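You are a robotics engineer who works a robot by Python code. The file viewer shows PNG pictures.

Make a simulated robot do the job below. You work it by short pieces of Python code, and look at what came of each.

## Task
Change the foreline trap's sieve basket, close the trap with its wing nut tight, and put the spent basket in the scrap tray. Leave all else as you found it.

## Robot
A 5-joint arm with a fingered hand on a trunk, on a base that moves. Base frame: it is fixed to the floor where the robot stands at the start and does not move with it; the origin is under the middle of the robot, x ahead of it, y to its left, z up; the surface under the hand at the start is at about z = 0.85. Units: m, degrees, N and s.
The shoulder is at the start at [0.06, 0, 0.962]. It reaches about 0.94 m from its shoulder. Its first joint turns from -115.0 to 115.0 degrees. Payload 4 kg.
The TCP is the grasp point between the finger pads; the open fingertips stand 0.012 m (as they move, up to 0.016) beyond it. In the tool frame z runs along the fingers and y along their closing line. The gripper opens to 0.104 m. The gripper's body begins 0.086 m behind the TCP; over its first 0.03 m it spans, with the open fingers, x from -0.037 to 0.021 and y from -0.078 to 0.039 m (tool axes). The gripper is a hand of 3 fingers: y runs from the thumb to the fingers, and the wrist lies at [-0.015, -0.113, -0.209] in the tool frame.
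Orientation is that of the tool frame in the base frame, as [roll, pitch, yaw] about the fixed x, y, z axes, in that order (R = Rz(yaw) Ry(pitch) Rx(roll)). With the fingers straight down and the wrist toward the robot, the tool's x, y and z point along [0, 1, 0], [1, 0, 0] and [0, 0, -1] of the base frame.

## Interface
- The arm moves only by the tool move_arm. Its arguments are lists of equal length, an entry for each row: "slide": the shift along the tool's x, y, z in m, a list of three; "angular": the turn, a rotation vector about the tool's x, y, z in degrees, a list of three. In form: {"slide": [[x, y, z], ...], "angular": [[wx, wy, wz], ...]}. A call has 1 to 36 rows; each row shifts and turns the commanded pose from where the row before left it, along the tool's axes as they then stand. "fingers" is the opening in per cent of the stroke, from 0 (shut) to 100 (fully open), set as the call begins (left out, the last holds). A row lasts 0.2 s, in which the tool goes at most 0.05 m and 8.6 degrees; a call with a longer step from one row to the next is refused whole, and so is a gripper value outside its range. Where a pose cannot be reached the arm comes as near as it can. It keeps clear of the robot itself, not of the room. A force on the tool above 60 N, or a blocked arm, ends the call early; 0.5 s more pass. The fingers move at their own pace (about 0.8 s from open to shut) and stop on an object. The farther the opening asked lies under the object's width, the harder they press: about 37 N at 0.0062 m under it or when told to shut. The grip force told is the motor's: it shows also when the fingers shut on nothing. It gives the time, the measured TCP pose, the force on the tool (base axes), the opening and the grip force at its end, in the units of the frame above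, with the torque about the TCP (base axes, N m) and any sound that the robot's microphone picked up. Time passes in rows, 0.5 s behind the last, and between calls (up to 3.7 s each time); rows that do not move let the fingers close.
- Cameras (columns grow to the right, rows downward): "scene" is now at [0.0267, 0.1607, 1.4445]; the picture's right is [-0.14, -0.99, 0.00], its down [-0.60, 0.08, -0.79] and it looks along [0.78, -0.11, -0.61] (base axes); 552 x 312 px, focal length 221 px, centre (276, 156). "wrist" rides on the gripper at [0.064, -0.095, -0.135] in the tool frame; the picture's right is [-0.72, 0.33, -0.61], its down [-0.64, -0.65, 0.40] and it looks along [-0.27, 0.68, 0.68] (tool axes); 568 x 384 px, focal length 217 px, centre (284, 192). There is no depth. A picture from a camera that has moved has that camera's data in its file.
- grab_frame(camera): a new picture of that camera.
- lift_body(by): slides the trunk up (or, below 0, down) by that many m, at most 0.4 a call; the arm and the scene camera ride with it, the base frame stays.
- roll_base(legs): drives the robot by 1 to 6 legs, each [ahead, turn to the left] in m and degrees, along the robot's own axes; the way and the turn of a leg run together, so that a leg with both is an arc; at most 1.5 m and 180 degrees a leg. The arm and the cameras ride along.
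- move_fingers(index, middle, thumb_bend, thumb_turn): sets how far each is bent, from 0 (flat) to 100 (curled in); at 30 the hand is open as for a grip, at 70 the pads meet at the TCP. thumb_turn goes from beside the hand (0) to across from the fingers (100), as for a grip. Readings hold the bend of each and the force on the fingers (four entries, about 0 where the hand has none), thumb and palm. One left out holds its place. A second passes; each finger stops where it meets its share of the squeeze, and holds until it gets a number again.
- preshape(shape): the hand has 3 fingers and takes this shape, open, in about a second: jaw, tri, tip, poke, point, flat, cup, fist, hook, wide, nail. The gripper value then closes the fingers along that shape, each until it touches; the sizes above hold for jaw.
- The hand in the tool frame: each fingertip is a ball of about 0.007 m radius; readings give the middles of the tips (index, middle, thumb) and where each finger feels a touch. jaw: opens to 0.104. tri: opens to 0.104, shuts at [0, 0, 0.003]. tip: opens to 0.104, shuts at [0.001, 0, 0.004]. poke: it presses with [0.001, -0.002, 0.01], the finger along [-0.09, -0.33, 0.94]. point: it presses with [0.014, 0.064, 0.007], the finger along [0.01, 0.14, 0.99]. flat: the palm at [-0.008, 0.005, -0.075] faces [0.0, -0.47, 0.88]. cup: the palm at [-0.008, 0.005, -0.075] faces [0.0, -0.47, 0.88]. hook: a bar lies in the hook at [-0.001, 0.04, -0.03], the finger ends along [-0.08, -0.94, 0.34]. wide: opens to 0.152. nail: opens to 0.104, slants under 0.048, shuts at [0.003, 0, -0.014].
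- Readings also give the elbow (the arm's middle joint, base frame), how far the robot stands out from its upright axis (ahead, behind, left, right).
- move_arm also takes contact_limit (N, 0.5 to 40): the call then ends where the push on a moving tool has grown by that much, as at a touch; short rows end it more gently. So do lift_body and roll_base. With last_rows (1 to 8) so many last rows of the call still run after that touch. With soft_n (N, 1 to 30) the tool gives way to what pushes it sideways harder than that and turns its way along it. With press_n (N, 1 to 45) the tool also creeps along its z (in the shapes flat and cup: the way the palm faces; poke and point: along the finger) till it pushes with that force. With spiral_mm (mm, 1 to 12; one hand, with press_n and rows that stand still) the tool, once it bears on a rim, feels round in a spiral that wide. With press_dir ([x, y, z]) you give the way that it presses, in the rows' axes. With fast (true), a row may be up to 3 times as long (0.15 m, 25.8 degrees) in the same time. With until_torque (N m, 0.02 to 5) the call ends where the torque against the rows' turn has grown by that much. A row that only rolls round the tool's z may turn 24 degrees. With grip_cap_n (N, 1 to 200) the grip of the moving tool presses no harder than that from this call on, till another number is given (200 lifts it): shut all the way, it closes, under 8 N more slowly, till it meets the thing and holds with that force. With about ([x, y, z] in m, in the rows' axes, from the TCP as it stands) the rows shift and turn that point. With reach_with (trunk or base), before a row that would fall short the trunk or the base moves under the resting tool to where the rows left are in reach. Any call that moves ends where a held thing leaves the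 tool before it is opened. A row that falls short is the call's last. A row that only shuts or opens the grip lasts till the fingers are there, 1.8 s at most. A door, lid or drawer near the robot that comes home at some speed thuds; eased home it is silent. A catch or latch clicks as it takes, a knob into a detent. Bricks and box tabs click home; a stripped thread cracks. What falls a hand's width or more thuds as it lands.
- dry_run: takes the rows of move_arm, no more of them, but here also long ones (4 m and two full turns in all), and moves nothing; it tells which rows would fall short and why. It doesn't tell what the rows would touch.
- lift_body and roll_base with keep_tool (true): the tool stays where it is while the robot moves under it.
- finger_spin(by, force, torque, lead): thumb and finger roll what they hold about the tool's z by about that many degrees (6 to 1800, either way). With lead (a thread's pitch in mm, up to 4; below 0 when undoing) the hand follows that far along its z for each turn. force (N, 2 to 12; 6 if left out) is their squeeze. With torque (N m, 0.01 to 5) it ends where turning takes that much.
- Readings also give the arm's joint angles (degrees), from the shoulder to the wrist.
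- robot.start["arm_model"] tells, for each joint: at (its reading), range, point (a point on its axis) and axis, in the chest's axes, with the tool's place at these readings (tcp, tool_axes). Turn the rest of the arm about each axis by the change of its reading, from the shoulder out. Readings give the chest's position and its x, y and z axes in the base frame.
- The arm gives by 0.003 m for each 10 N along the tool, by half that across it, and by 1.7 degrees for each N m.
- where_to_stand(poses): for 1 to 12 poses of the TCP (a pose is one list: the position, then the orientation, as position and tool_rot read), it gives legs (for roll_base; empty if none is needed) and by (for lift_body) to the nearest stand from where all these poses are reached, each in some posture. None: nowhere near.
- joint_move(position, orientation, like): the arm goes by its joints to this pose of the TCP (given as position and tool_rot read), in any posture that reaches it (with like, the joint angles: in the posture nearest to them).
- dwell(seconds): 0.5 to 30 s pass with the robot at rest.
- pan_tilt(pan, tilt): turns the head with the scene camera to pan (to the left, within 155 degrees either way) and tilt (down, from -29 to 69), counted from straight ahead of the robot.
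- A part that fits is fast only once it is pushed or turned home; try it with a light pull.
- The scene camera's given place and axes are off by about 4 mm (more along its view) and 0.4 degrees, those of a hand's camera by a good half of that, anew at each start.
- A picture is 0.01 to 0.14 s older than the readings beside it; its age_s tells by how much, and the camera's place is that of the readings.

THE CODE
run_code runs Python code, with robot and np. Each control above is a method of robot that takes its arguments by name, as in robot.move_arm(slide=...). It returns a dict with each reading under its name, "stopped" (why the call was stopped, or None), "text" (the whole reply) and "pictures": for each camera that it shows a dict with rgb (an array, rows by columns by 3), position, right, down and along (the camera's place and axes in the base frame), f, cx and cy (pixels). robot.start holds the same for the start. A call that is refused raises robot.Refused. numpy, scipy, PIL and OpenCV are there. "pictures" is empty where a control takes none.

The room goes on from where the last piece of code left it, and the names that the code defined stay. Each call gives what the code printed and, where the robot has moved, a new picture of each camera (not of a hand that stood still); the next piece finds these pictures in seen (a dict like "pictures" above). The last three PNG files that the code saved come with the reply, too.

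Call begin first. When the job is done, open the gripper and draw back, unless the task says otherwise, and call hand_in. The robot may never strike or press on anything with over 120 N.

Request:
begin()

```text
The code runs in /workdir/runs/start0.
t: 0.0
position: [0.5891, -0.3296, 1.2026]
tool_rot: [-180.0, -0.6, 56.0]
wrist_force: [-0.9, 0.2, -0.7]
ft_torque: [0.02, 0.01, 0.01]
opening: 0.1035
grasp_force: 0.0
shape: jaw
bend: [30.0, 30.0, 30.0, 97.0]
finger forces: [0.1, 0.1, 0.0, 0.0, 0.1, 0.0]
fingertips: [[0.0056, 0.0583, 0.0028], [-0.011, 0.0593, 0.0043], [0.0001, -0.0587, 0.002]]
joint angles: [33.4, 28.9, 0.0, 38.5, 0.0, 75.6, 0.8]
elbow: [0.2205, -0.1101, 1.241]
trunk travel left (down, up): [-0.475, 0.515]
robot x, y, heading: [-0.0015, 0.0032, 0.1]
stands out: [0.652, 0.286, 0.326, 0.39]
chest position: [0.0, 0.0008, 0.962]
chest axes: [[1.0, 0.0, 0.0], [0.0, 1.0, 0.0], [0.0, 0.0, 1.0]]
head pan, tilt: [-8.0, 37.6]
at 0 s; pictures: scene, wrist
```

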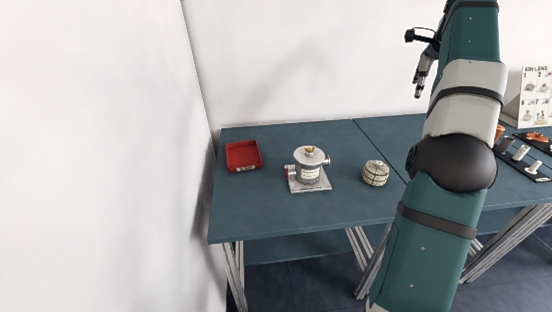

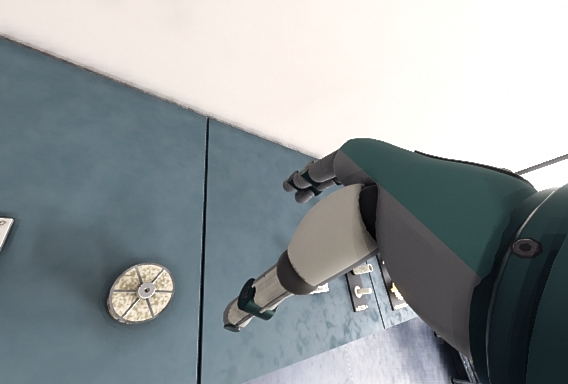

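```python
import numpy as np, cv2
from PIL import Image
print(robot.start.keys())
print(robot.start['arm_model'])
for k,p in robot.start['pictures'].items():
    print(k,{a:b for a,b in p.items() if a!='rgb'})
def crop(p,x0,y0,x1,y1,s,name):
    im=Image.fromarray(np.asarray(p['rgb']).astype(np.uint8)[y0:y1,x0:x1]).resize(((x1-x0)*s,(y1-y0)*s),Image.BICUBIC); im.save(name)
crop(robot.start['pictures']['scene'],215,120,405,215,6,'a.png')
crop(robot.start['pictures']['scene'],0,0,552,312,2,'b.png')
```

```text
dict_keys(['stopped', 'text', 't', 'position', 'tool_rot', 'wrist_force', 'ft_torque', 'opening', 'grasp_force', 'shape', 'bend', 'finger forces', 'fingertips', 'joint angles', 'elbow', 'trunk travel left (down, up)', 'robot x, y, heading', 'stands out', 'chest position', 'chest axes', 'head pan, tilt', 'pictures', 'arm_model'])
{'at': [33.41, 28.9, 0.0, 38.48, 0.0, 75.62, 0.78], 'range': [[-112.0, 112.0], [-18.0, 155.0], [0.0, 0.0], [2.0, 147.0], [0.0, 0.0], [-115.0, 115.0], [-172.0, 172.0]], 'point': [[0.06, 0.0, -0.0999], [0.06, 0.0, 0.0001], [0.101, -0.0271, 0.0892], [0.2242, -0.1083, 0.2791], [0.2996, -0.1581, 0.3573], [0.4854, -0.2807, 0.45], [0.5206, -0.3039, 0.3941]], 'axis': [[0.0, 0.0, -1.0], [0.5507, 0.8347, 0.0], [0.0, 0.0, 0.0], [0.5507, 0.8347, 0.0], [0.0, 0.0, 0.0], [0.5507, 0.8347, 0.0], [0.5024, -0.3314, -0.7986]], 'slides': [False, False, False, False, False, False, False], 'tcp': [0.5889, -0.3303, 0.2409], 'tool_axes': [[0.5597, 0.8286, 0.0082], [0.8287, -0.5597, 0.0], [0.0046, 0.0068, -1.0]]}
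scene {'position': array([0.0267, 0.1607, 1.4445]), 'right': array([-0.1384, -0.9904,  0.    ]), 'down': array([-0.6044,  0.0844, -0.7922]), 'along': array([ 0.7846, -0.1096, -0.6103]), 'f': 220.9, 'cx': 276.0, 'cy': 156.0, 'age_s': 0.04}
wrist {'position': array([ 0.5461, -0.2251,  1.3397]), 'right': array([-0.1341, -0.7836,  0.6066]), 'down': array([-0.8975, -0.1634, -0.4096]), 'along': array([ 0.4201, -0.5994, -0.6814]), 'f': 217.4, 'cx': 284.0, 'cy': 192.0, 'age_s': 0.04}
at 0 s; pictures: a.png, b.png
```

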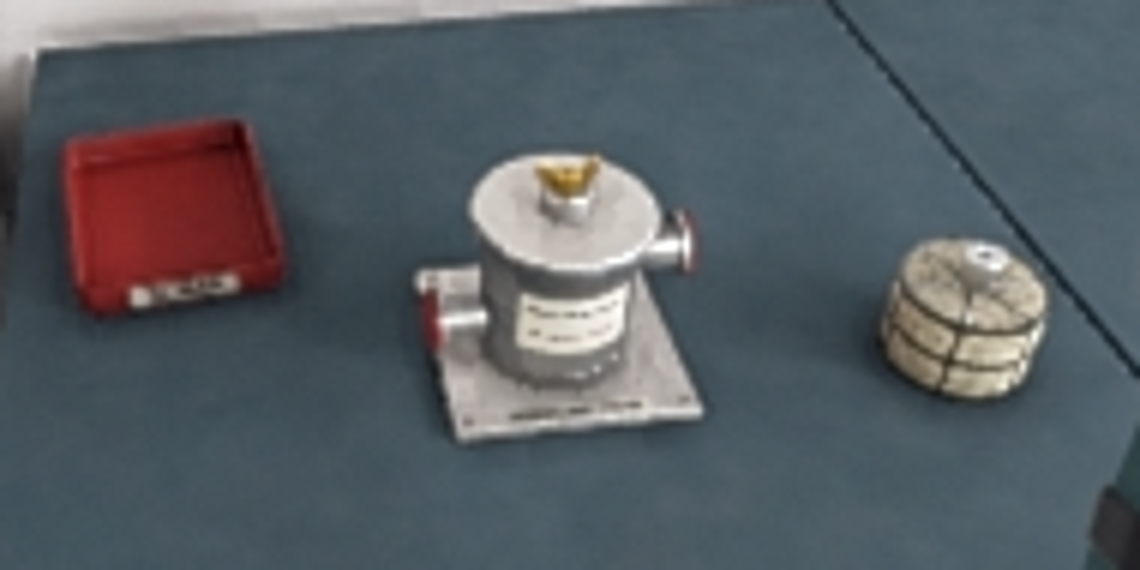

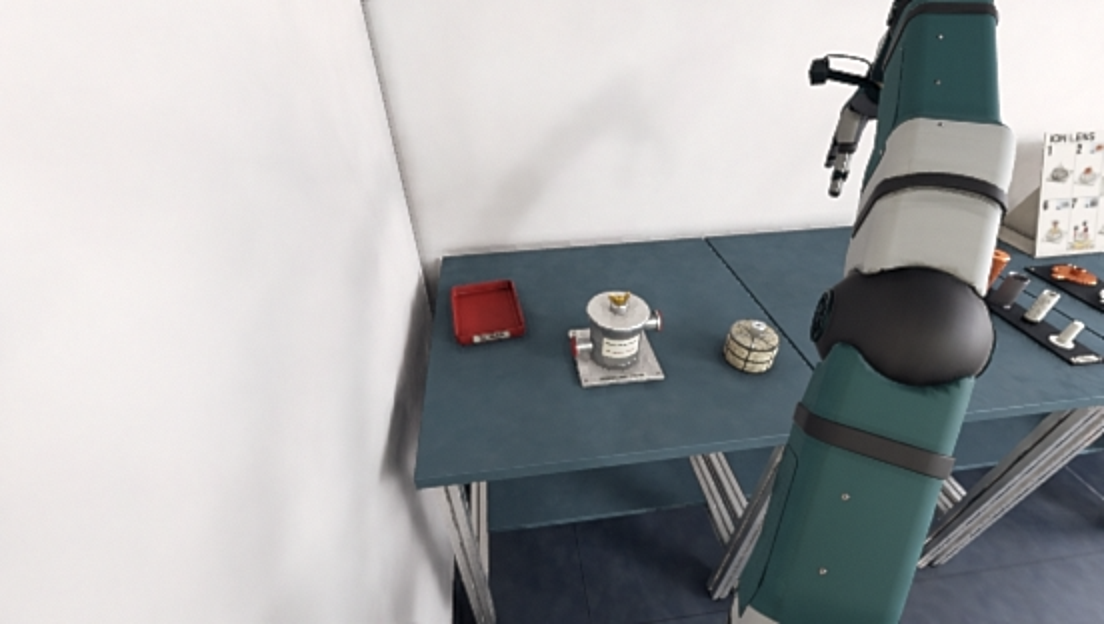

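```python
from scipy.spatial.transform import Rotation as Rot
np.set_printoptions(precision=4,suppress=True)
def ray(p,u,v):
    d=np.array(p['along'])+np.array(p['right'])*(u-p['cx'])/p['f']+np.array(p['down'])*(v-p['cy'])/p['f']
    return np.array(p['position']),d/np.linalg.norm(d)
def onz(p,u,v,z):
    o,d=ray(p,u,v); return o+d*(z-o[2])/d[2]
def proj(p,X):
    d=np.array(X)-np.array(p['position']); z=d@p['along']
    return np.array([p['cx']+p['f']*(d@p['right'])/z,p['cy']+p['f']*(d@p['down'])/z])
def tri(obs):
    A=np.zeros((3,3));b=np.zeros(3)
    for p,u,v in obs:
        o,d=ray(p,u,v);M=np.eye(3)-np.outer(d,d);A+=M;b+=M@o
    X=np.linalg.solve(A,b)
    return X,[proj(p,X)-[u,v] for p,u,v in obs]
S0=robot.start['pictures']['scene'];W0=robot.start['pictures']['wrist']
def c(u,v): return 215+(u+.5)/6-.5,120+(v+.5)/6-.5
print('hub fresh',tri([(S0,*c(985,257)),(W0,147,290)]))
for n,(u,v,z) in dict(plateFL=(458,440,.85),plateFR=(704,415,.85),plateBL=(417,272,.856),trayFL=(85,315,.85),trayFR=(283,290,.85),trayBL=(63,140,.875),trayBR=(245,120,.875),basket=(965,365,.85),nut=(568,180,.98)).items():
    print(n,onz(S0,*c(u,v),z))
for u,v in [(208,243),(221,128),(352,118),(400,217)]: print(onz(S0,u,v,.85))
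```

```text
hub fresh (array([ 0.5767, -0.2821,  0.9494]), [array([-0.3817, -0.0758]), array([0.7514, 0.4689])])
plateFL [0.5664 0.0307 0.85  ]
plateFR [ 0.5658 -0.1234  0.85  ]
plateBL [0.7186 0.0302 0.856 ]
trayFL [0.7122 0.2572 0.85  ]
trayFR [0.7194 0.1232 0.85  ]
trayBL [0.8883 0.2756 0.875 ]
trayBR [0.8967 0.1363 0.875 ]
basket [ 0.5851 -0.3044  0.85  ]
nut [ 0.6447 -0.0458  0.98  ]
[0.4065 0.308  0.85  ]
[1.071 0.308 0.85 ]
[ 1.0814 -0.4223  0.85  ]
[ 0.4139 -0.2998  0.85  ]
at 0 s; pictures: none, as the robot has not moved
```

```python
AM=robot.start['arm_model']
J=[0,1,3,5,6]
from scipy.optimize import least_squares
def fk(q5):
    R=np.eye(3);t=np.zeros(3)
    for j,q in zip(J,q5):
        a=np.array(AM['axis'][j]);a/=np.linalg.norm(a);p=np.array(AM['point'][j])
        Rj=Rot.from_rotvec(a*np.radians(q-AM['at'][j])).as_matrix()
        t=t+R@(p-Rj@p);R=R@Rj
    return R@np.array(AM['tcp'])+t,R@np.array(AM['tool_axes']).T
def Rm(rpy): return Rot.from_euler('xyz',rpy,degrees=True).as_matrix()
def rpy(R): return Rot.from_matrix(R).as_euler('xyz',degrees=True)
print(Rm(robot.start['tool_rot']).T, fk([33.41,28.9,38.48,75.62,.78]))
print('roll axis in tool',np.array(AM['tool_axes'])@AM['axis'][6])
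for q in [[0,28.9,38.48,75.62,0],[0,28.9,38.48,75.62,45],[0,28.9,38.48,75.62,-45]]:
    p,R=fk(q);print(q,p,R.T)
print(robot.start['text'])
crop(W0,90,240,200,340,8,'a.png')
```

```text
[[ 0.5592  0.829   0.0105]
 [ 0.829  -0.5592 -0.    ]
 [ 0.0059  0.0087 -0.9999]] (array([ 0.5889, -0.3303,  0.2409]), array([[ 0.5597,  0.8287,  0.0046],
       [ 0.8286, -0.5597,  0.0068],
       [ 0.0082,  0.    , -1.    ]]))
roll axis in tool [0.     0.6018 0.7987]
[0, 28.9, 38.48, 75.62, 0] [0.6832 0.015  0.2408] [[ 0.0001  1.      0.    ]
 [ 1.     -0.      0.    ]
 [ 0.0001  0.     -1.    ]]
[0, 28.9, 38.48, 75.62, 45] [0.7    0.0356 0.2534] [[ 0.5647  0.707   0.4256]
 [ 0.8132 -0.5647 -0.1408]
 [ 0.1408  0.4256 -0.8939]]
[0, 28.9, 38.48, 75.62, -45] [ 0.6829 -0.0143  0.2406] [[-0.5646  0.7071 -0.4256]
 [ 0.8132  0.5647 -0.1407]
 [ 0.1408 -0.4256 -0.8939]]
t: 0.0
position: [0.5891, -0.3296, 1.2026]
tool_rot: [-180.0, -0.6, 56.0]
wrist_force: [-0.9, 0.2, -0.7]
ft_torque: [0.02, 0.01, 0.01]
opening: 0.1035
grasp_force: 0.0
shape: jaw
bend: [30.0, 30.0, 30.0, 97.0]
finger forces: [0.1, 0.1, 0.0, 0.0, 0.1, 0.0]
fingertips: [[0.0056, 0.0583, 0.0028], [-0.011, 0.0593, 0.0043], [0.0001, -0.0587, 0.002]]
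joint angles: [33.4, 28.9, 0.0, 38.5, 0.0, 75.6, 0.8]
elbow: [0.2205, -0.1101, 1.241]
trunk travel left (down, up): [-0.475, 0.515]
robot x, y, heading: [-0.0015, 0.0032, 0.1]
stands out: [0.652, 0.286, 0.326, 0.39]
chest position: [0.0, 0.0008, 0.962]
chest axes: [[1.0, 0.0, 0.0], [0.0, 1.0, 0.0], [0.0, 0.0, 1.0]]
head pan, tilt: [-8.0, 37.6]
at 0 s; pictures: a.png
```

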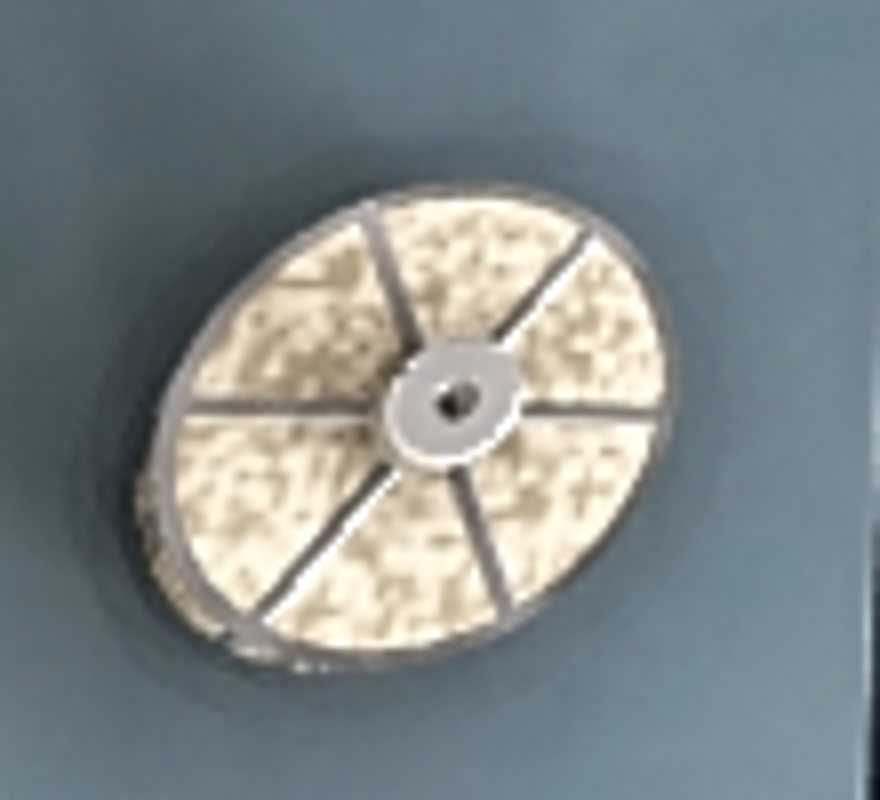

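```python
ST={'r':robot.start}
R0=np.array([[0,1,0],[1,0,0],[0,0,-1.]])
def Rz(a): return Rot.from_euler('z',a,degrees=True).as_matrix()
def upd(r):
    ST['r']=r; return r
def pose():
    r=ST['r']; return np.array(r['position']),Rm(r['tool_rot'])
def vertR(p):
    r=ST['r'];c=np.array(r['chest position']);A=np.array(r['chest axes'])
    s=c+0.06*A[0]
    d=np.array(p[:2])-s[:2]
    psi=np.arctan2(d[1],d[0])-np.arcsin(0.015/np.linalg.norm(d))
    return Rz(np.degrees(psi))@R0
def rows(poses,p0=None,Rs=None):
    if p0 is None: p0,Rs=pose()
    sl=[];an=[]
    for p,R in poses:
        sl.append((Rs.T@(p-p0)).tolist());an.append(np.degrees(Rot.from_matrix(Rs.T@R).as_rotvec()).tolist());p0,Rs=p,R
    return sl,an
def show(r):
    print('t',r['t'],'pos',r['position'],'rot',r['tool_rot'],'F',r['wrist_force'],'T',r['ft_torque'],'open',r['opening'],'grip',r['grasp_force'],'ff',r['finger forces'],'stop',r['stopped'])
    known=('t','position','tool_rot','wrist_force','ft_torque','opening','grasp_force','shape','bend','finger forces','fingertips','joint angles','elbow','trunk travel left (down, up)','robot x, y, heading','stands out','chest position','chest axes','head pan, tilt')
    for l in r['text'].split('\n'):
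        if l.split(':')[0] not in known: print('   >',l)
def goto(p,step=0.03,hold=0,quiet=False,**kw):
    p=np.array(p,float);p0,Rs=pose()
    n=max(1,int(np.ceil(np.linalg.norm(p-p0)/step)))
    ang=np.degrees(np.linalg.norm(Rot.from_matrix(Rs.T@vertR(p)).as_rotvec()))
    n=min(36-hold,max(n,int(np.ceil(ang/5))))
    ps=[p0+(p-p0)*(i+1)/n for i in range(n)]+[p]*hold
    sl,an=rows([(q,vertR(q)) for q in ps])
    r=upd(robot.move_arm(slide=sl,angular=an,**kw))
    if not quiet: show(r)
    return r
def grab(c='wrist'):
    r=robot.grab_frame(camera=c); return r['pictures'][c]
r=goto([0.60,-0.17,1.15]); Wa=grab()
r=goto([0.62,-0.046,1.10]); Wb=grab()
print(r['joint angles'],r['chest position'])
Image.fromarray(Wa['rgb']).resize((1136,768),Image.BICUBIC).save('a.png')
Image.fromarray(Wb['rgb']).resize((1136,768),Image.BICUBIC).save('b.png')
```

```text
t 1.9 pos [0.5998, -0.1707, 1.1477] rot [-180.0, 0.1, 71.2] F [-0.2, 0.4, 0.8] T [-0.02, 0.03, 0.03] open 0.1035 grip 0.0 ff [0.0, 0.1, 0.0, 0.0, 0.0, 0.1] stop None
   > joints allow a turn about the tool's z of: [0.0, 0.0]
t 3.4 pos [0.6209, -0.0454, 1.1022] rot [-180.0, -0.3, 83.5] F [-0.2, -0.2, 0.0] T [-0.04, -0.04, -0.02] open 0.1035 grip 0.1 ff [0.0, 0.0, 0.1, 0.1, 0.0, 0.0] stop None
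   > joints allow a turn about the tool's z of: [0.0, 0.0]
[6.1, 9.7, 0.0, 83.1, 0.0, 50.3, 0.4] [0.0001, 0.0009, 0.962]
at 3 s; pictures: scene, wrist, a.png, b.png
```

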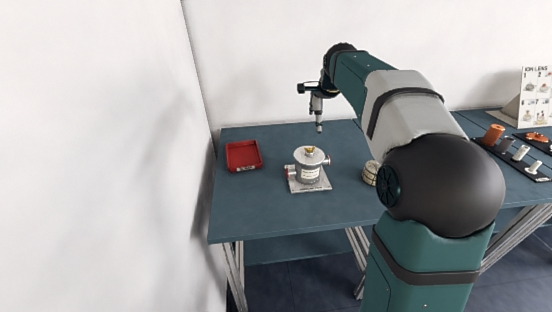

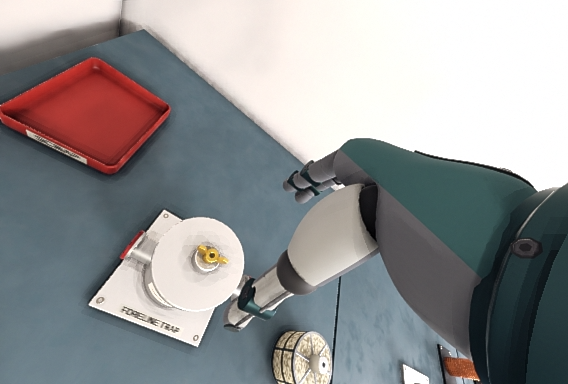

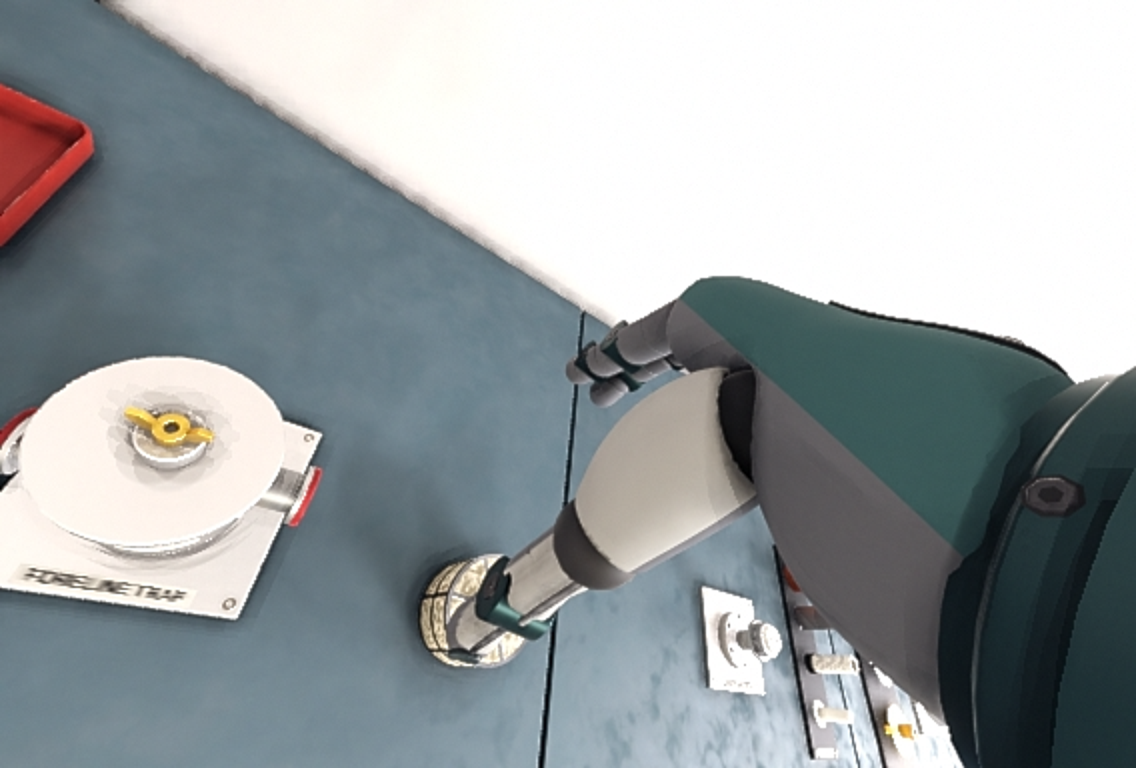

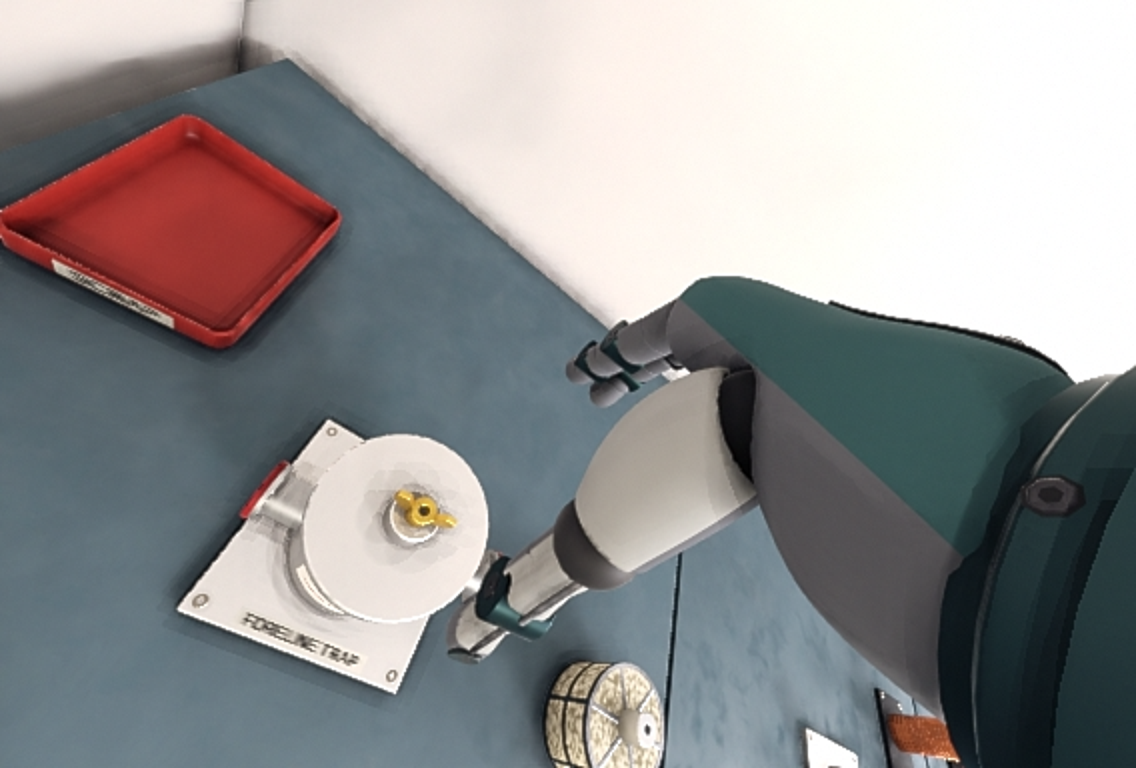

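```python
def gcrop(p,cu,cv,hw,s,name=None,grid=10,marks=()):
    x0=int(round(cu))-hw;y0=int(round(cv))-hw
    im=np.asarray(p['rgb']).astype(np.uint8)
    im=cv2.copyMakeBorder(im,300,300,300,300,cv2.BORDER_CONSTANT)
    im=cv2.resize(im[y0+300:y0+300+2*hw,x0+300:x0+300+2*hw],None,fx=s,fy=s,interpolation=cv2.INTER_CUBIC).copy()
    if grid:
        for u in range(int(np.ceil(x0/grid))*grid,x0+2*hw,grid):
            x=int((u-x0+.5)*s);cv2.line(im,(x,0),(x,8),(255,0,255),1);cv2.putText(im,str(u),(x-12,20),0,.4,(255,0,255),1)
        for v in range(int(np.ceil(y0/grid))*grid,y0+2*hw,grid):
            y=int((v-y0+.5)*s);cv2.line(im,(0,y),(8,y),(255,0,255),1);cv2.putText(im,str(v),(10,y+4),0,.4,(255,0,255),1)
    for m in marks:
        m=np.atleast_2d(m)
        for X in m:
            u,v=proj(p,X) if len(X)==3 else X
            cv2.circle(im,(int((u-x0+.5)*s),int((v-y0+.5)*s)),1 if len(m)>1 else 3,(0,255,0) if len(m)>1 else (255,0,0),-1)
    if name: Image.fromarray(im).save(name)
    print('crop origin',x0,y0,'scale',s)
    return im
def side(ims,name): Image.fromarray(np.hstack(ims)).save(name)
side([gcrop(Wa,85,215,30,10),gcrop(Wb,211,256,30,10)],'a.png')
for p in (Wa,Wb): print({a:b for a,b in p.items() if a!='rgb'})
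```

```text
crop origin 55 185 scale 10
crop origin 181 226 scale 10
{'position': array([ 0.5319, -0.0801,  1.285 ]), 'right': array([ 0.0761, -0.7846,  0.6153]), 'down': array([-0.8251, -0.3961, -0.4029]), 'along': array([ 0.5598, -0.477 , -0.6775]), 'f': 217.4, 'cx': 284.0, 'cy': 192.0, 'age_s': 0.024}
{'position': array([0.5357, 0.0294, 1.2383]), 'right': array([ 0.2425, -0.7535,  0.611 ]), 'down': array([-0.7202, -0.5618, -0.4069]), 'along': array([ 0.6499, -0.3414, -0.679 ]), 'f': 217.4, 'cx': 284.0, 'cy': 192.0, 'age_s': 0.017}
at 3 s; pictures: a.png
```

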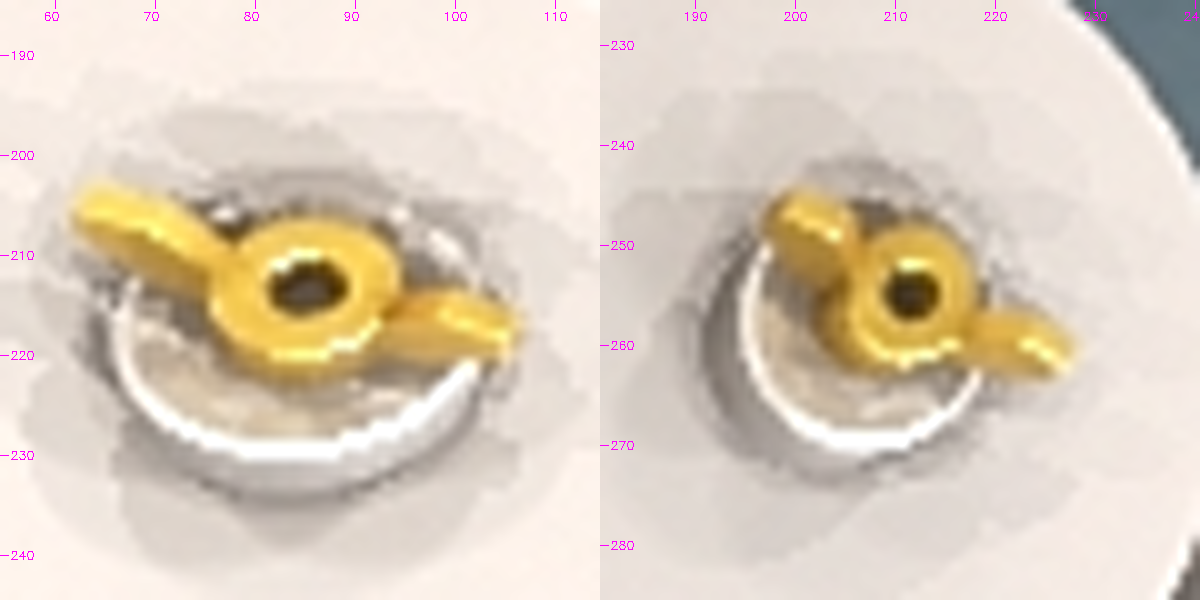

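```python
X,e=tri([(Wa,85.1,213),(Wb,211.6,254.7)]);print(X,e)
def view():
    p=grab();p=dict(p);p['tcp']=pose();return p
V=[]
for q in ([0.70,-0.046,1.09],[0.645,-0.046,1.05],[0.54,-0.06,1.03],[0.55,0.06,1.04]):
    r=goto(q,hold=2);V.append(view())
side([gcrop(p,*proj(p,X),30,10) for p in V[:2]],'a.png')
side([gcrop(p,*proj(p,X),30,10) for p in V[2:]],'b.png')
Image.fromarray(np.vstack([np.hstack([V[0]['rgb'],V[1]['rgb']]),np.hstack([V[2]['rgb'],V[3]['rgb']])])).save('c.png')
```

```text
[ 0.6261 -0.0334  0.9896] [array([-0.2242,  0.4546]), array([ 0.2162, -0.4357])]
t 4.6 pos [0.7011, -0.0474, 1.0886] rot [180.0, 0.0, 84.6] F [-0.8, -0.2, 0.2] T [0.06, 0.01, 0.04] open 0.1035 grip 0.1 ff [0.1, 0.0, 0.1, 0.0, 0.0, 0.0] stop None
   > mean force: [0.6, -0.2, 0.06]
   > joints allow a turn about the tool's z of: [0.0, 0.0]
t 5.9 pos [0.6447, -0.0459, 1.0504] rot [180.0, 0.0, 84.2] F [-0.1, -1.2, -0.1] T [0.01, -0.01, 0.01] open 0.1036 grip 0.0 ff [0.0, 0.0, 0.0, 0.0, 0.1, 0.1] stop None
   > mean force: [0.02, -0.13, -0.1]
   > joints allow a turn about the tool's z of: [0.0, 0.0]
t 8.0 pos [0.538, -0.0585, 1.0299] rot [-179.8, -0.1, 81.0] F [-0.4, 0.7, -0.7] T [0.01, -0.03, 0.0] open 0.1036 grip 0.0 ff [0.1, 0.0, 0.0, 0.0, 0.1, 0.0] stop None
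   > mean force: [-0.05, 0.12, 0.14]
   > joints allow a turn about the tool's z of: [0.0, 0.0]
t 9.5 pos [0.5528, 0.058, 1.039] rot [179.7, -0.2, 94.8] F [-0.6, -0.5, -0.8] T [0.01, -0.02, 0.0] open 0.1036 grip 0.1 ff [0.1, 0.1, 0.1, 0.0, 0.1, 0.0] stop None
   > mean force: [-0.09, 0.65, -0.09]
   > joints allow a turn about the tool's z of: [0.0, 0.0]
crop origin 143 301 scale 10
crop origin 191 233 scale 10
crop origin 225 137 scale 10
crop origin 296 221 scale 10
at 10 s; pictures: scene, wrist, a.png, b.png, c.png
```

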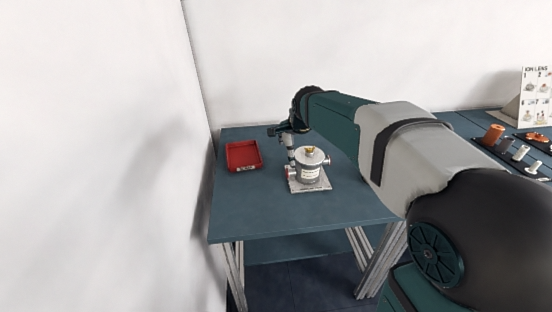

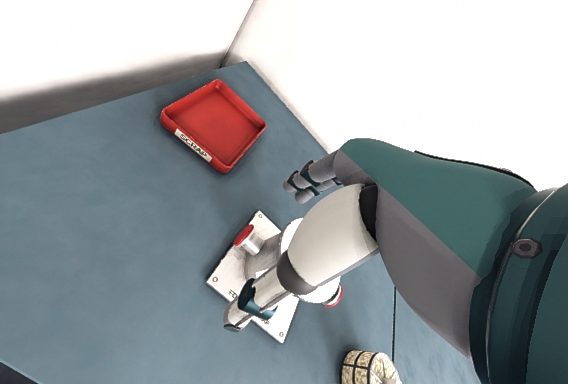

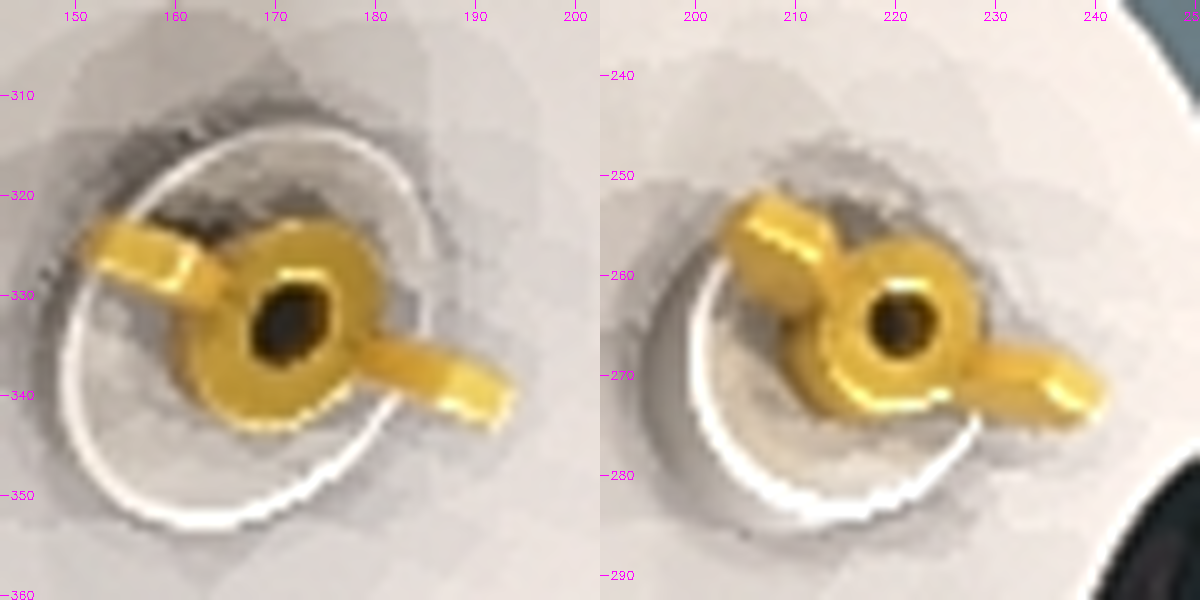

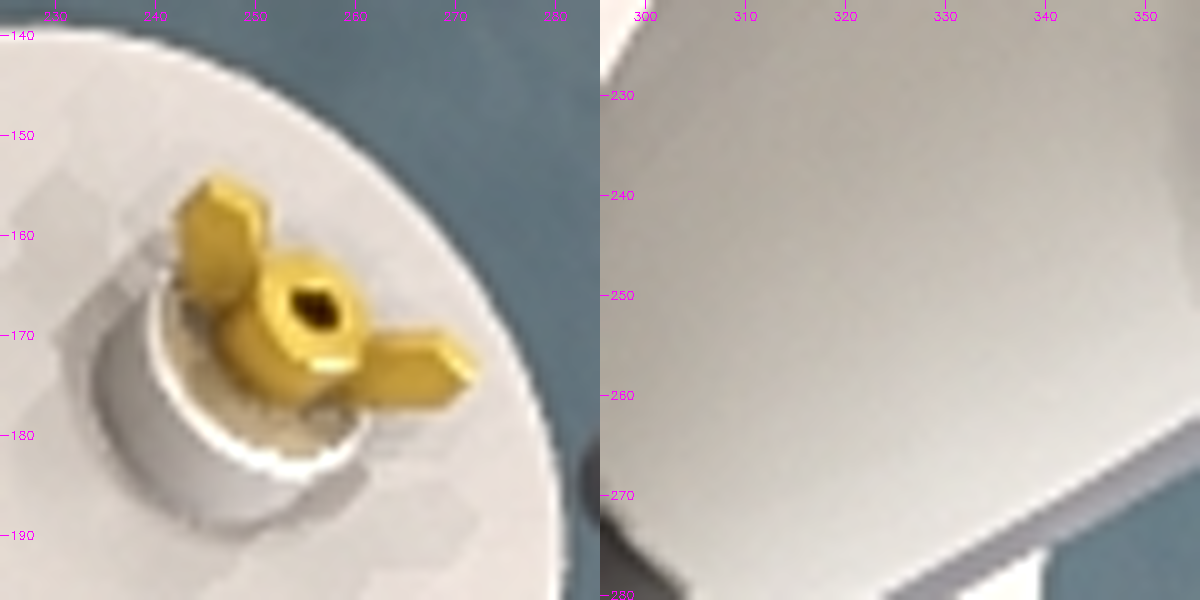

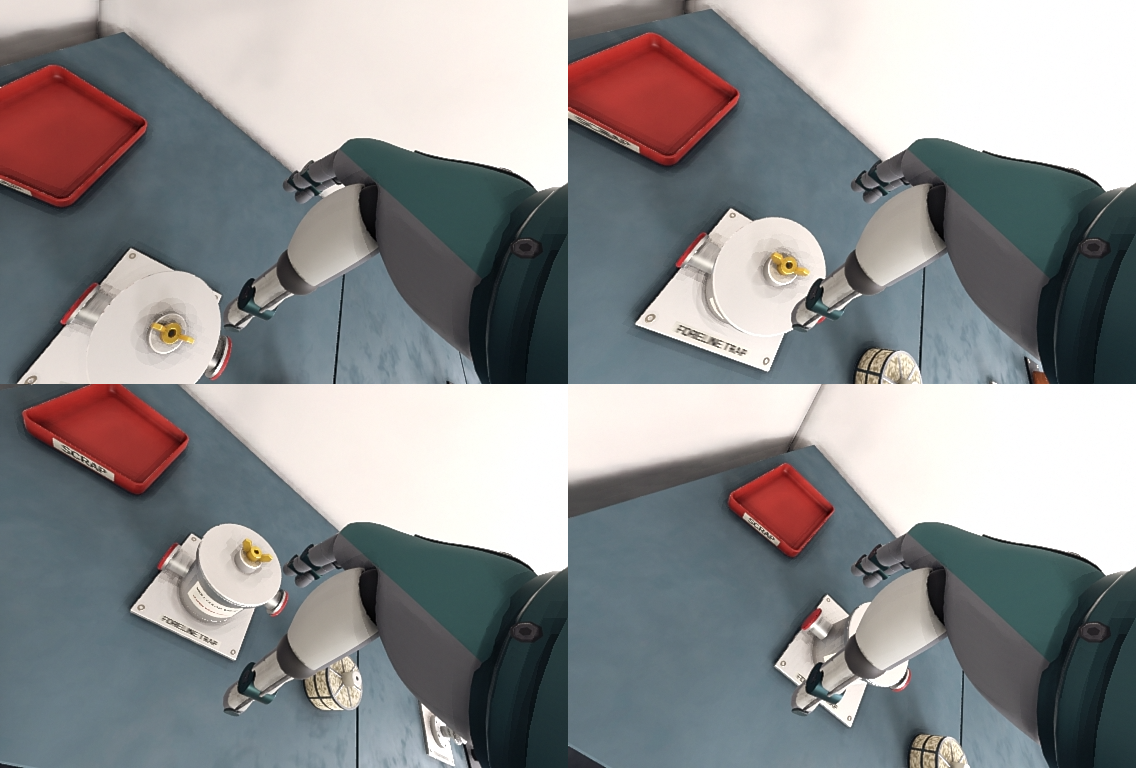

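```python
X,e=tri([(Wa,85.1,213),(Wb,211.6,254.7),(V[0],171.4,332.7),(V[1],220.5,264.8),(V[2],255.8,167.2)]);print(X,e)
print('wingL',tri([(Wa,63,205),(Wb,199,246.3),(V[0],153,324.5),(V[1],206,253),(V[2],246.5,154.5)]))
print('wingR',tri([(Wa,105.5,218),(Wb,226.5,261),(V[0],192.5,341),(V[1],239.5,272.5),(V[2],271.5,173.8)]))
def circ(c,r,n=60):
    a=np.linspace(0,2*np.pi,n,endpoint=False);return np.c_[c[0]+r*np.cos(a),c[1]+r*np.sin(a),np.full(n,c[2])]
gcrop(V[2],230,200,70,8,'a.png')
gcrop(V[1],200,275,80,7,'b.png')
print(V[2]['position'],V[1]['position'])
```

```text
[ 0.625  -0.0333  0.9908] [array([-0.9707,  1.0239]), array([0.0981, 0.2421]), array([ 1.5333, -0.1702]), array([-0.0534, -1.1459]), array([-0.3159, -0.2624])]
wingL (array([ 0.6249, -0.0153,  0.9978]), [array([-1.2128,  0.408 ]), array([ 0.7721, -0.3237]), array([1.7776, 0.3719]), array([ 0.112 , -0.2739]), array([-1.2259, -0.2186])])
wingR (array([ 0.6246, -0.0514,  0.9966]), [array([-1.0176,  0.357 ]), array([0.6575, 0.4442]), array([ 1.0878, -0.2842]), array([-0.0418, -0.6803]), array([-0.633 , -0.0562])])
crop origin 160 130 scale 8
crop origin 120 195 scale 7
[0.4552 0.0181 1.1666] [0.5565 0.028  1.1879]
at 10 s; pictures: a.png, b.png
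```

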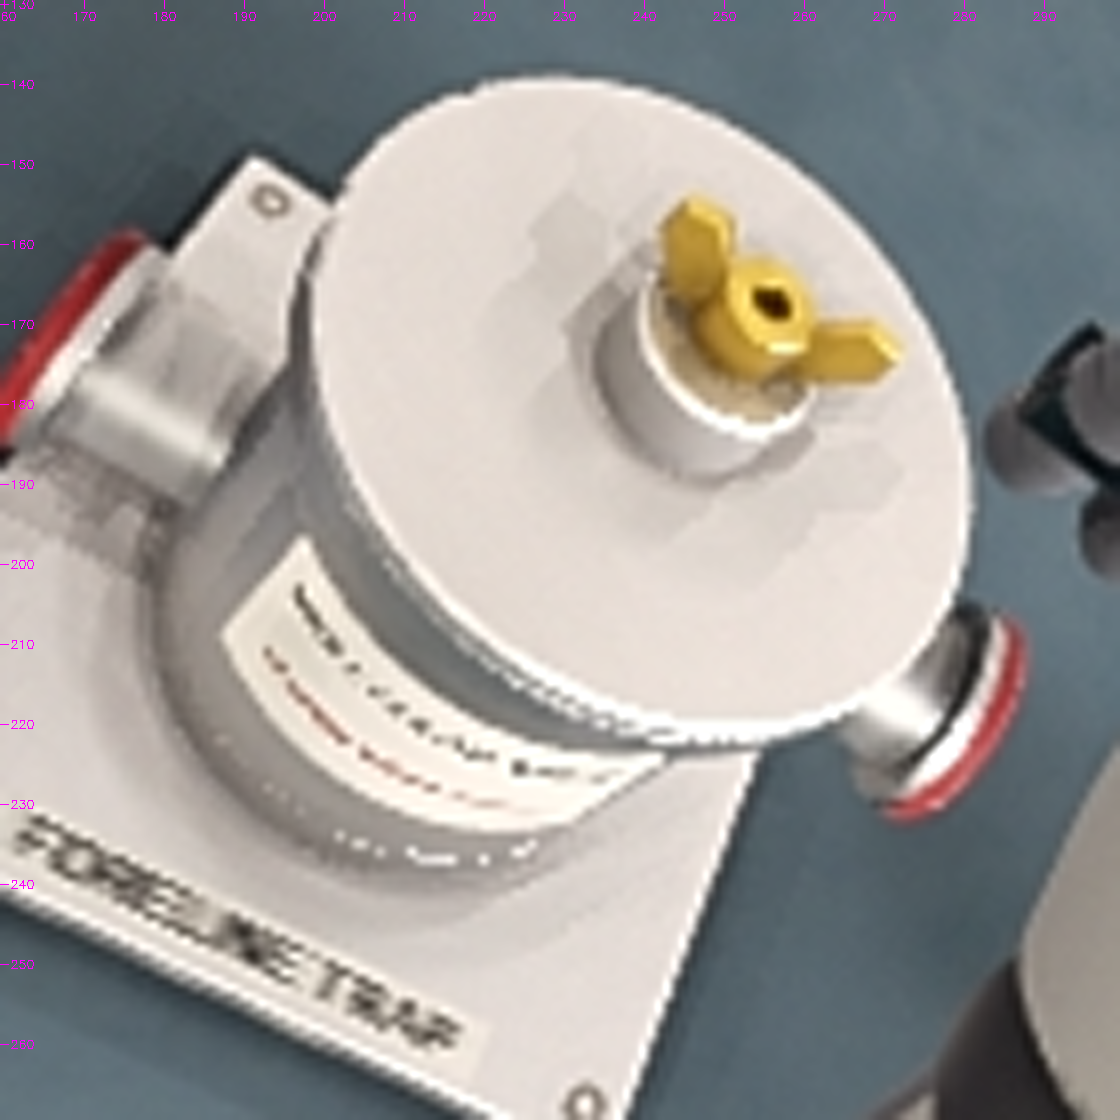

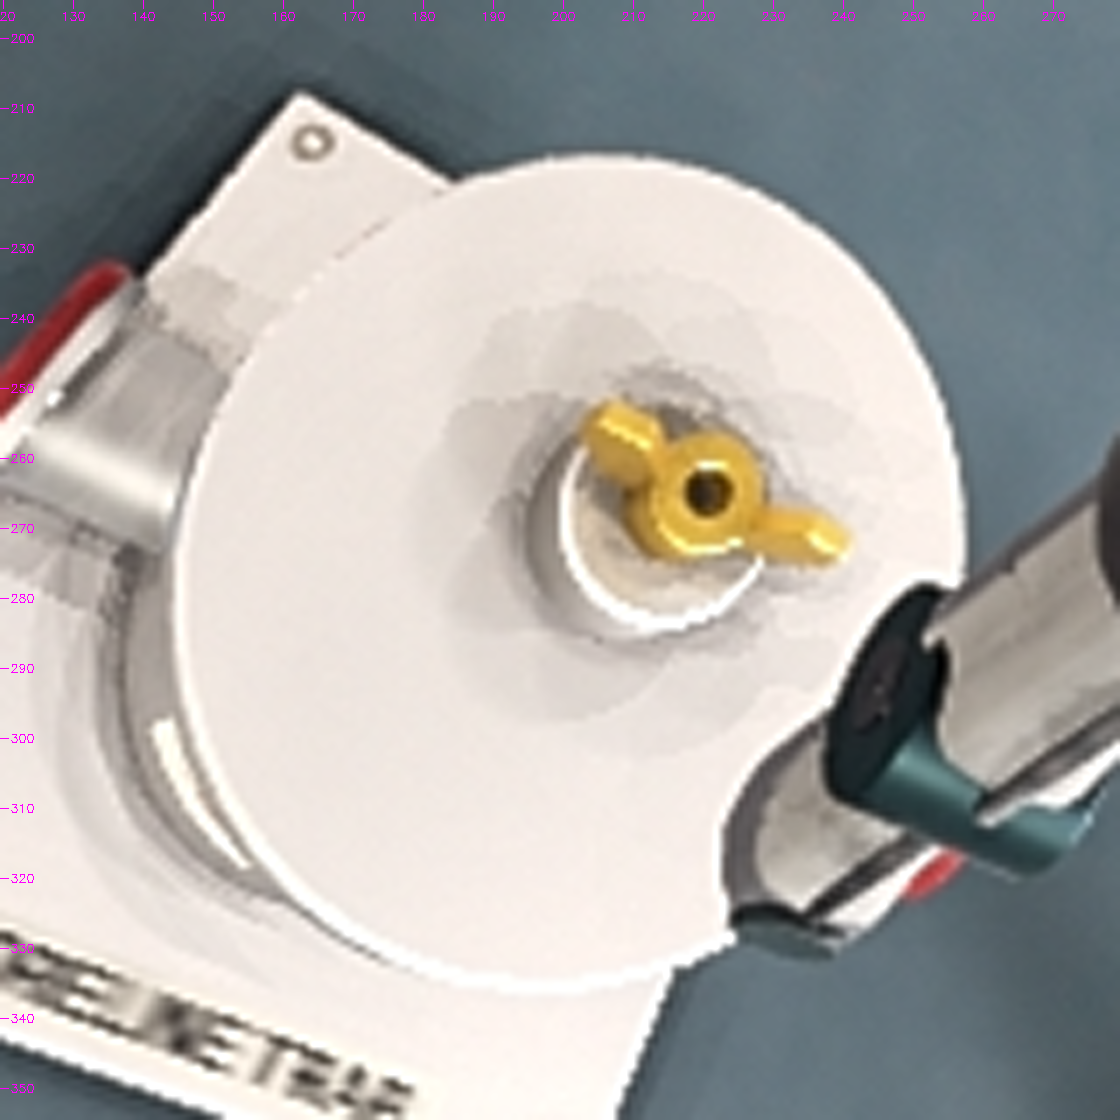

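```python
r=goto([0.50,-0.10,1.04],fingers=30)
r=goto([0.50,-0.11,0.90],hold=2);V.append(view())
gcrop(V[-1],*proj(V[-1],[0.58,-0.033,0.92]),60,9,'a.png')
print(r['joint angles'],r['chest position'],r['elbow'])
```

```text
t 11.2 pos [0.4978, -0.0961, 1.044] rot [180.0, -0.1, 75.7] F [0.3, 0.5, -0.2] T [0.01, -0.01, -0.02] open 0.0323 grip 0.0 ff [0.2, 0.0, 0.0, 0.0, 0.1, 0.0] stop None
   > joints allow a turn about the tool's z of: [0.0, 0.0]
t 12.8 pos [0.4986, -0.1133, 0.9018] rot [-179.9, 0.1, 73.6] F [0.3, 0.5, -0.3] T [0.01, 0.0, 0.01] open 0.0307 grip 0.0 ff [0.0, 0.0, 0.1, 0.0, 0.0, 0.0] stop None
   > mean force: [0.4, -0.33, -0.67]
   > joints allow a turn about the tool's z of: [0.0, 0.0]
crop origin 162 39 scale 9
[16.5, 0.1, 0.0, 128.1, 0.0, 14.8, -0.2] [-0.0001, 0.0009, 0.962] [0.1009, -0.0131, 1.3018]
at 13 s; pictures: scene, wrist, a.png
```

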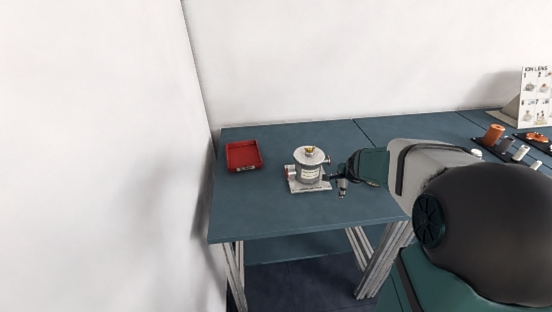

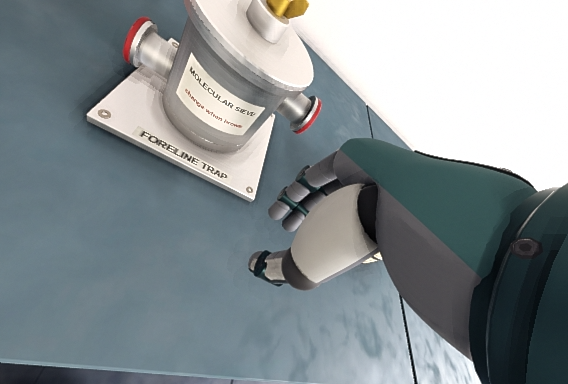

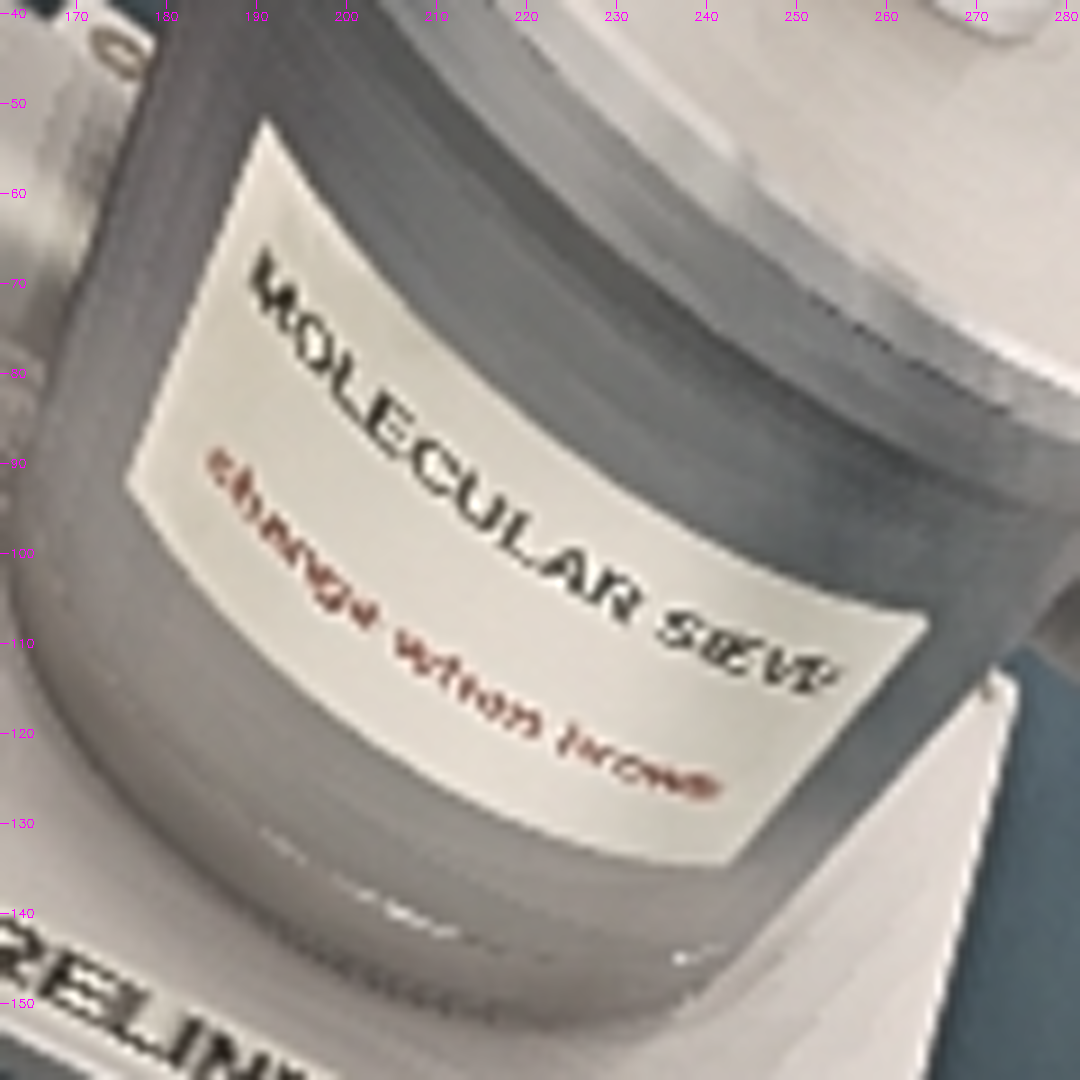

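```python
def still(n=2,**kw):
    r=upd(robot.move_arm(slide=[[0,0,0]]*n,angular=[[0,0,0]]*n,**kw));return r
show(still());show(upd(robot.dwell(seconds=1)))
print(V[-1]['position'],grab()['position'])
r=goto([0.52,-0.11,0.95],hold=3);show(still());V.append(view())
gcrop(V[-1],*proj(V[-1],[0.625,-0.033,0.98]),40,14,'a.png')
r=goto([0.50,-0.20,1.02],hold=1)
r=goto([0.49,-0.30,0.97],hold=3);V.append(view())
r=goto([0.58,-0.31,1.02],hold=3);V.append(view())
side([gcrop(p,*proj(p,[0.577,-0.282,0.91]),60,5) for p in V[-2:]],'b.png')
```

```text
t 13.2 pos [0.4986, -0.1134, 0.9019] rot [-179.9, 0.1, 73.6] F [-1.0, 0.0, 0.1] T [0.02, 0.02, 0.03] open 0.0307 grip 0.0 ff [0.0, 0.1, 0.1, 0.1, 0.0, 0.1] stop None
   > mean force: [0.05, -0.1, -0.41]
   > joints allow a turn about the tool's z of: [0.0, 0.0]
t 14.2 pos [0.4987, -0.1134, 0.902] rot [-179.9, 0.1, 73.6] F [-0.6, -0.4, 0.3] T [-0.01, -0.01, -0.01] open 0.0307 grip 0.1 ff [0.0, 0.0, 0.0, 0.1, 0.0, 0.0] stop None
   > mean force: [0.09, 0.28, -0.44]
[ 0.4263 -0.0255  1.037 ] [ 0.4264 -0.0255  1.0372]
t 15.3 pos [0.5205, -0.1104, 0.9487] rot [-180.0, 0.0, 74.6] F [-0.4, 0.4, -0.7] T [-0.04, -0.01, -0.01] open 0.0307 grip 0.1 ff [0.1, 0.0, 0.1, 0.0, 0.0, 0.1] stop None
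   > mean force: [0.37, 0.19, 0.24]
   > joints allow a turn about the tool's z of: [0.0, 0.0]
t 15.8 pos [0.5206, -0.1105, 0.9487] rot [-180.0, 0.0, 74.6] F [-0.1, 0.8, 0.1] T [0.01, 0.01, -0.02] open 0.0307 grip 0.1 ff [0.1, 0.0, 0.0, 0.0, 0.0, 0.0] stop None
   > mean force: [-0.05, -0.07, 0.23]
   > joints allow a turn about the tool's z of: [0.0, 0.0]
crop origin 199 35 scale 14
t 17.3 pos [0.4988, -0.1994, 1.0207] rot [-180.0, 0.1, 63.9] F [0.3, 0.3, 0.6] T [0.02, -0.01, -0.02] open 0.0307 grip 0.0 ff [0.0, 0.0, 0.0, 0.0, 0.0, 0.1] stop None
   > joints allow a turn about the tool's z of: [0.0, 0.0]
t 18.7 pos [0.4883, -0.3, 0.9691] rot [179.5, -0.2, 53.3] F [0.2, 0.5, -0.3] T [-0.03, -0.02, 0.01] open 0.0307 grip 0.0 ff [0.0, 0.1, 0.0, 0.0, 0.1, 0.0] stop None
   > mean force: [0.17, -0.66, -0.09]
   > joints allow a turn about the tool's z of: [0.0, 0.0]
t 20.2 pos [0.582, -0.3116, 1.0204] rot [-179.8, -0.1, 57.6] F [0.0, -0.3, 0.6] T [0.0, -0.03, 0.0] open 0.0307 grip 0.1 ff [0.0, 0.0, 0.0, 0.0, 0.2, 0.0] stop None
   > mean force: [0.46, 0.23, -0.07]
   > joints allow a turn about the tool's z of: [0.0, 0.0]
crop origin 159 112 scale 5
crop origin 133 206 scale 5
at 20 s; pictures: scene, wrist, a.png, b.png
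```

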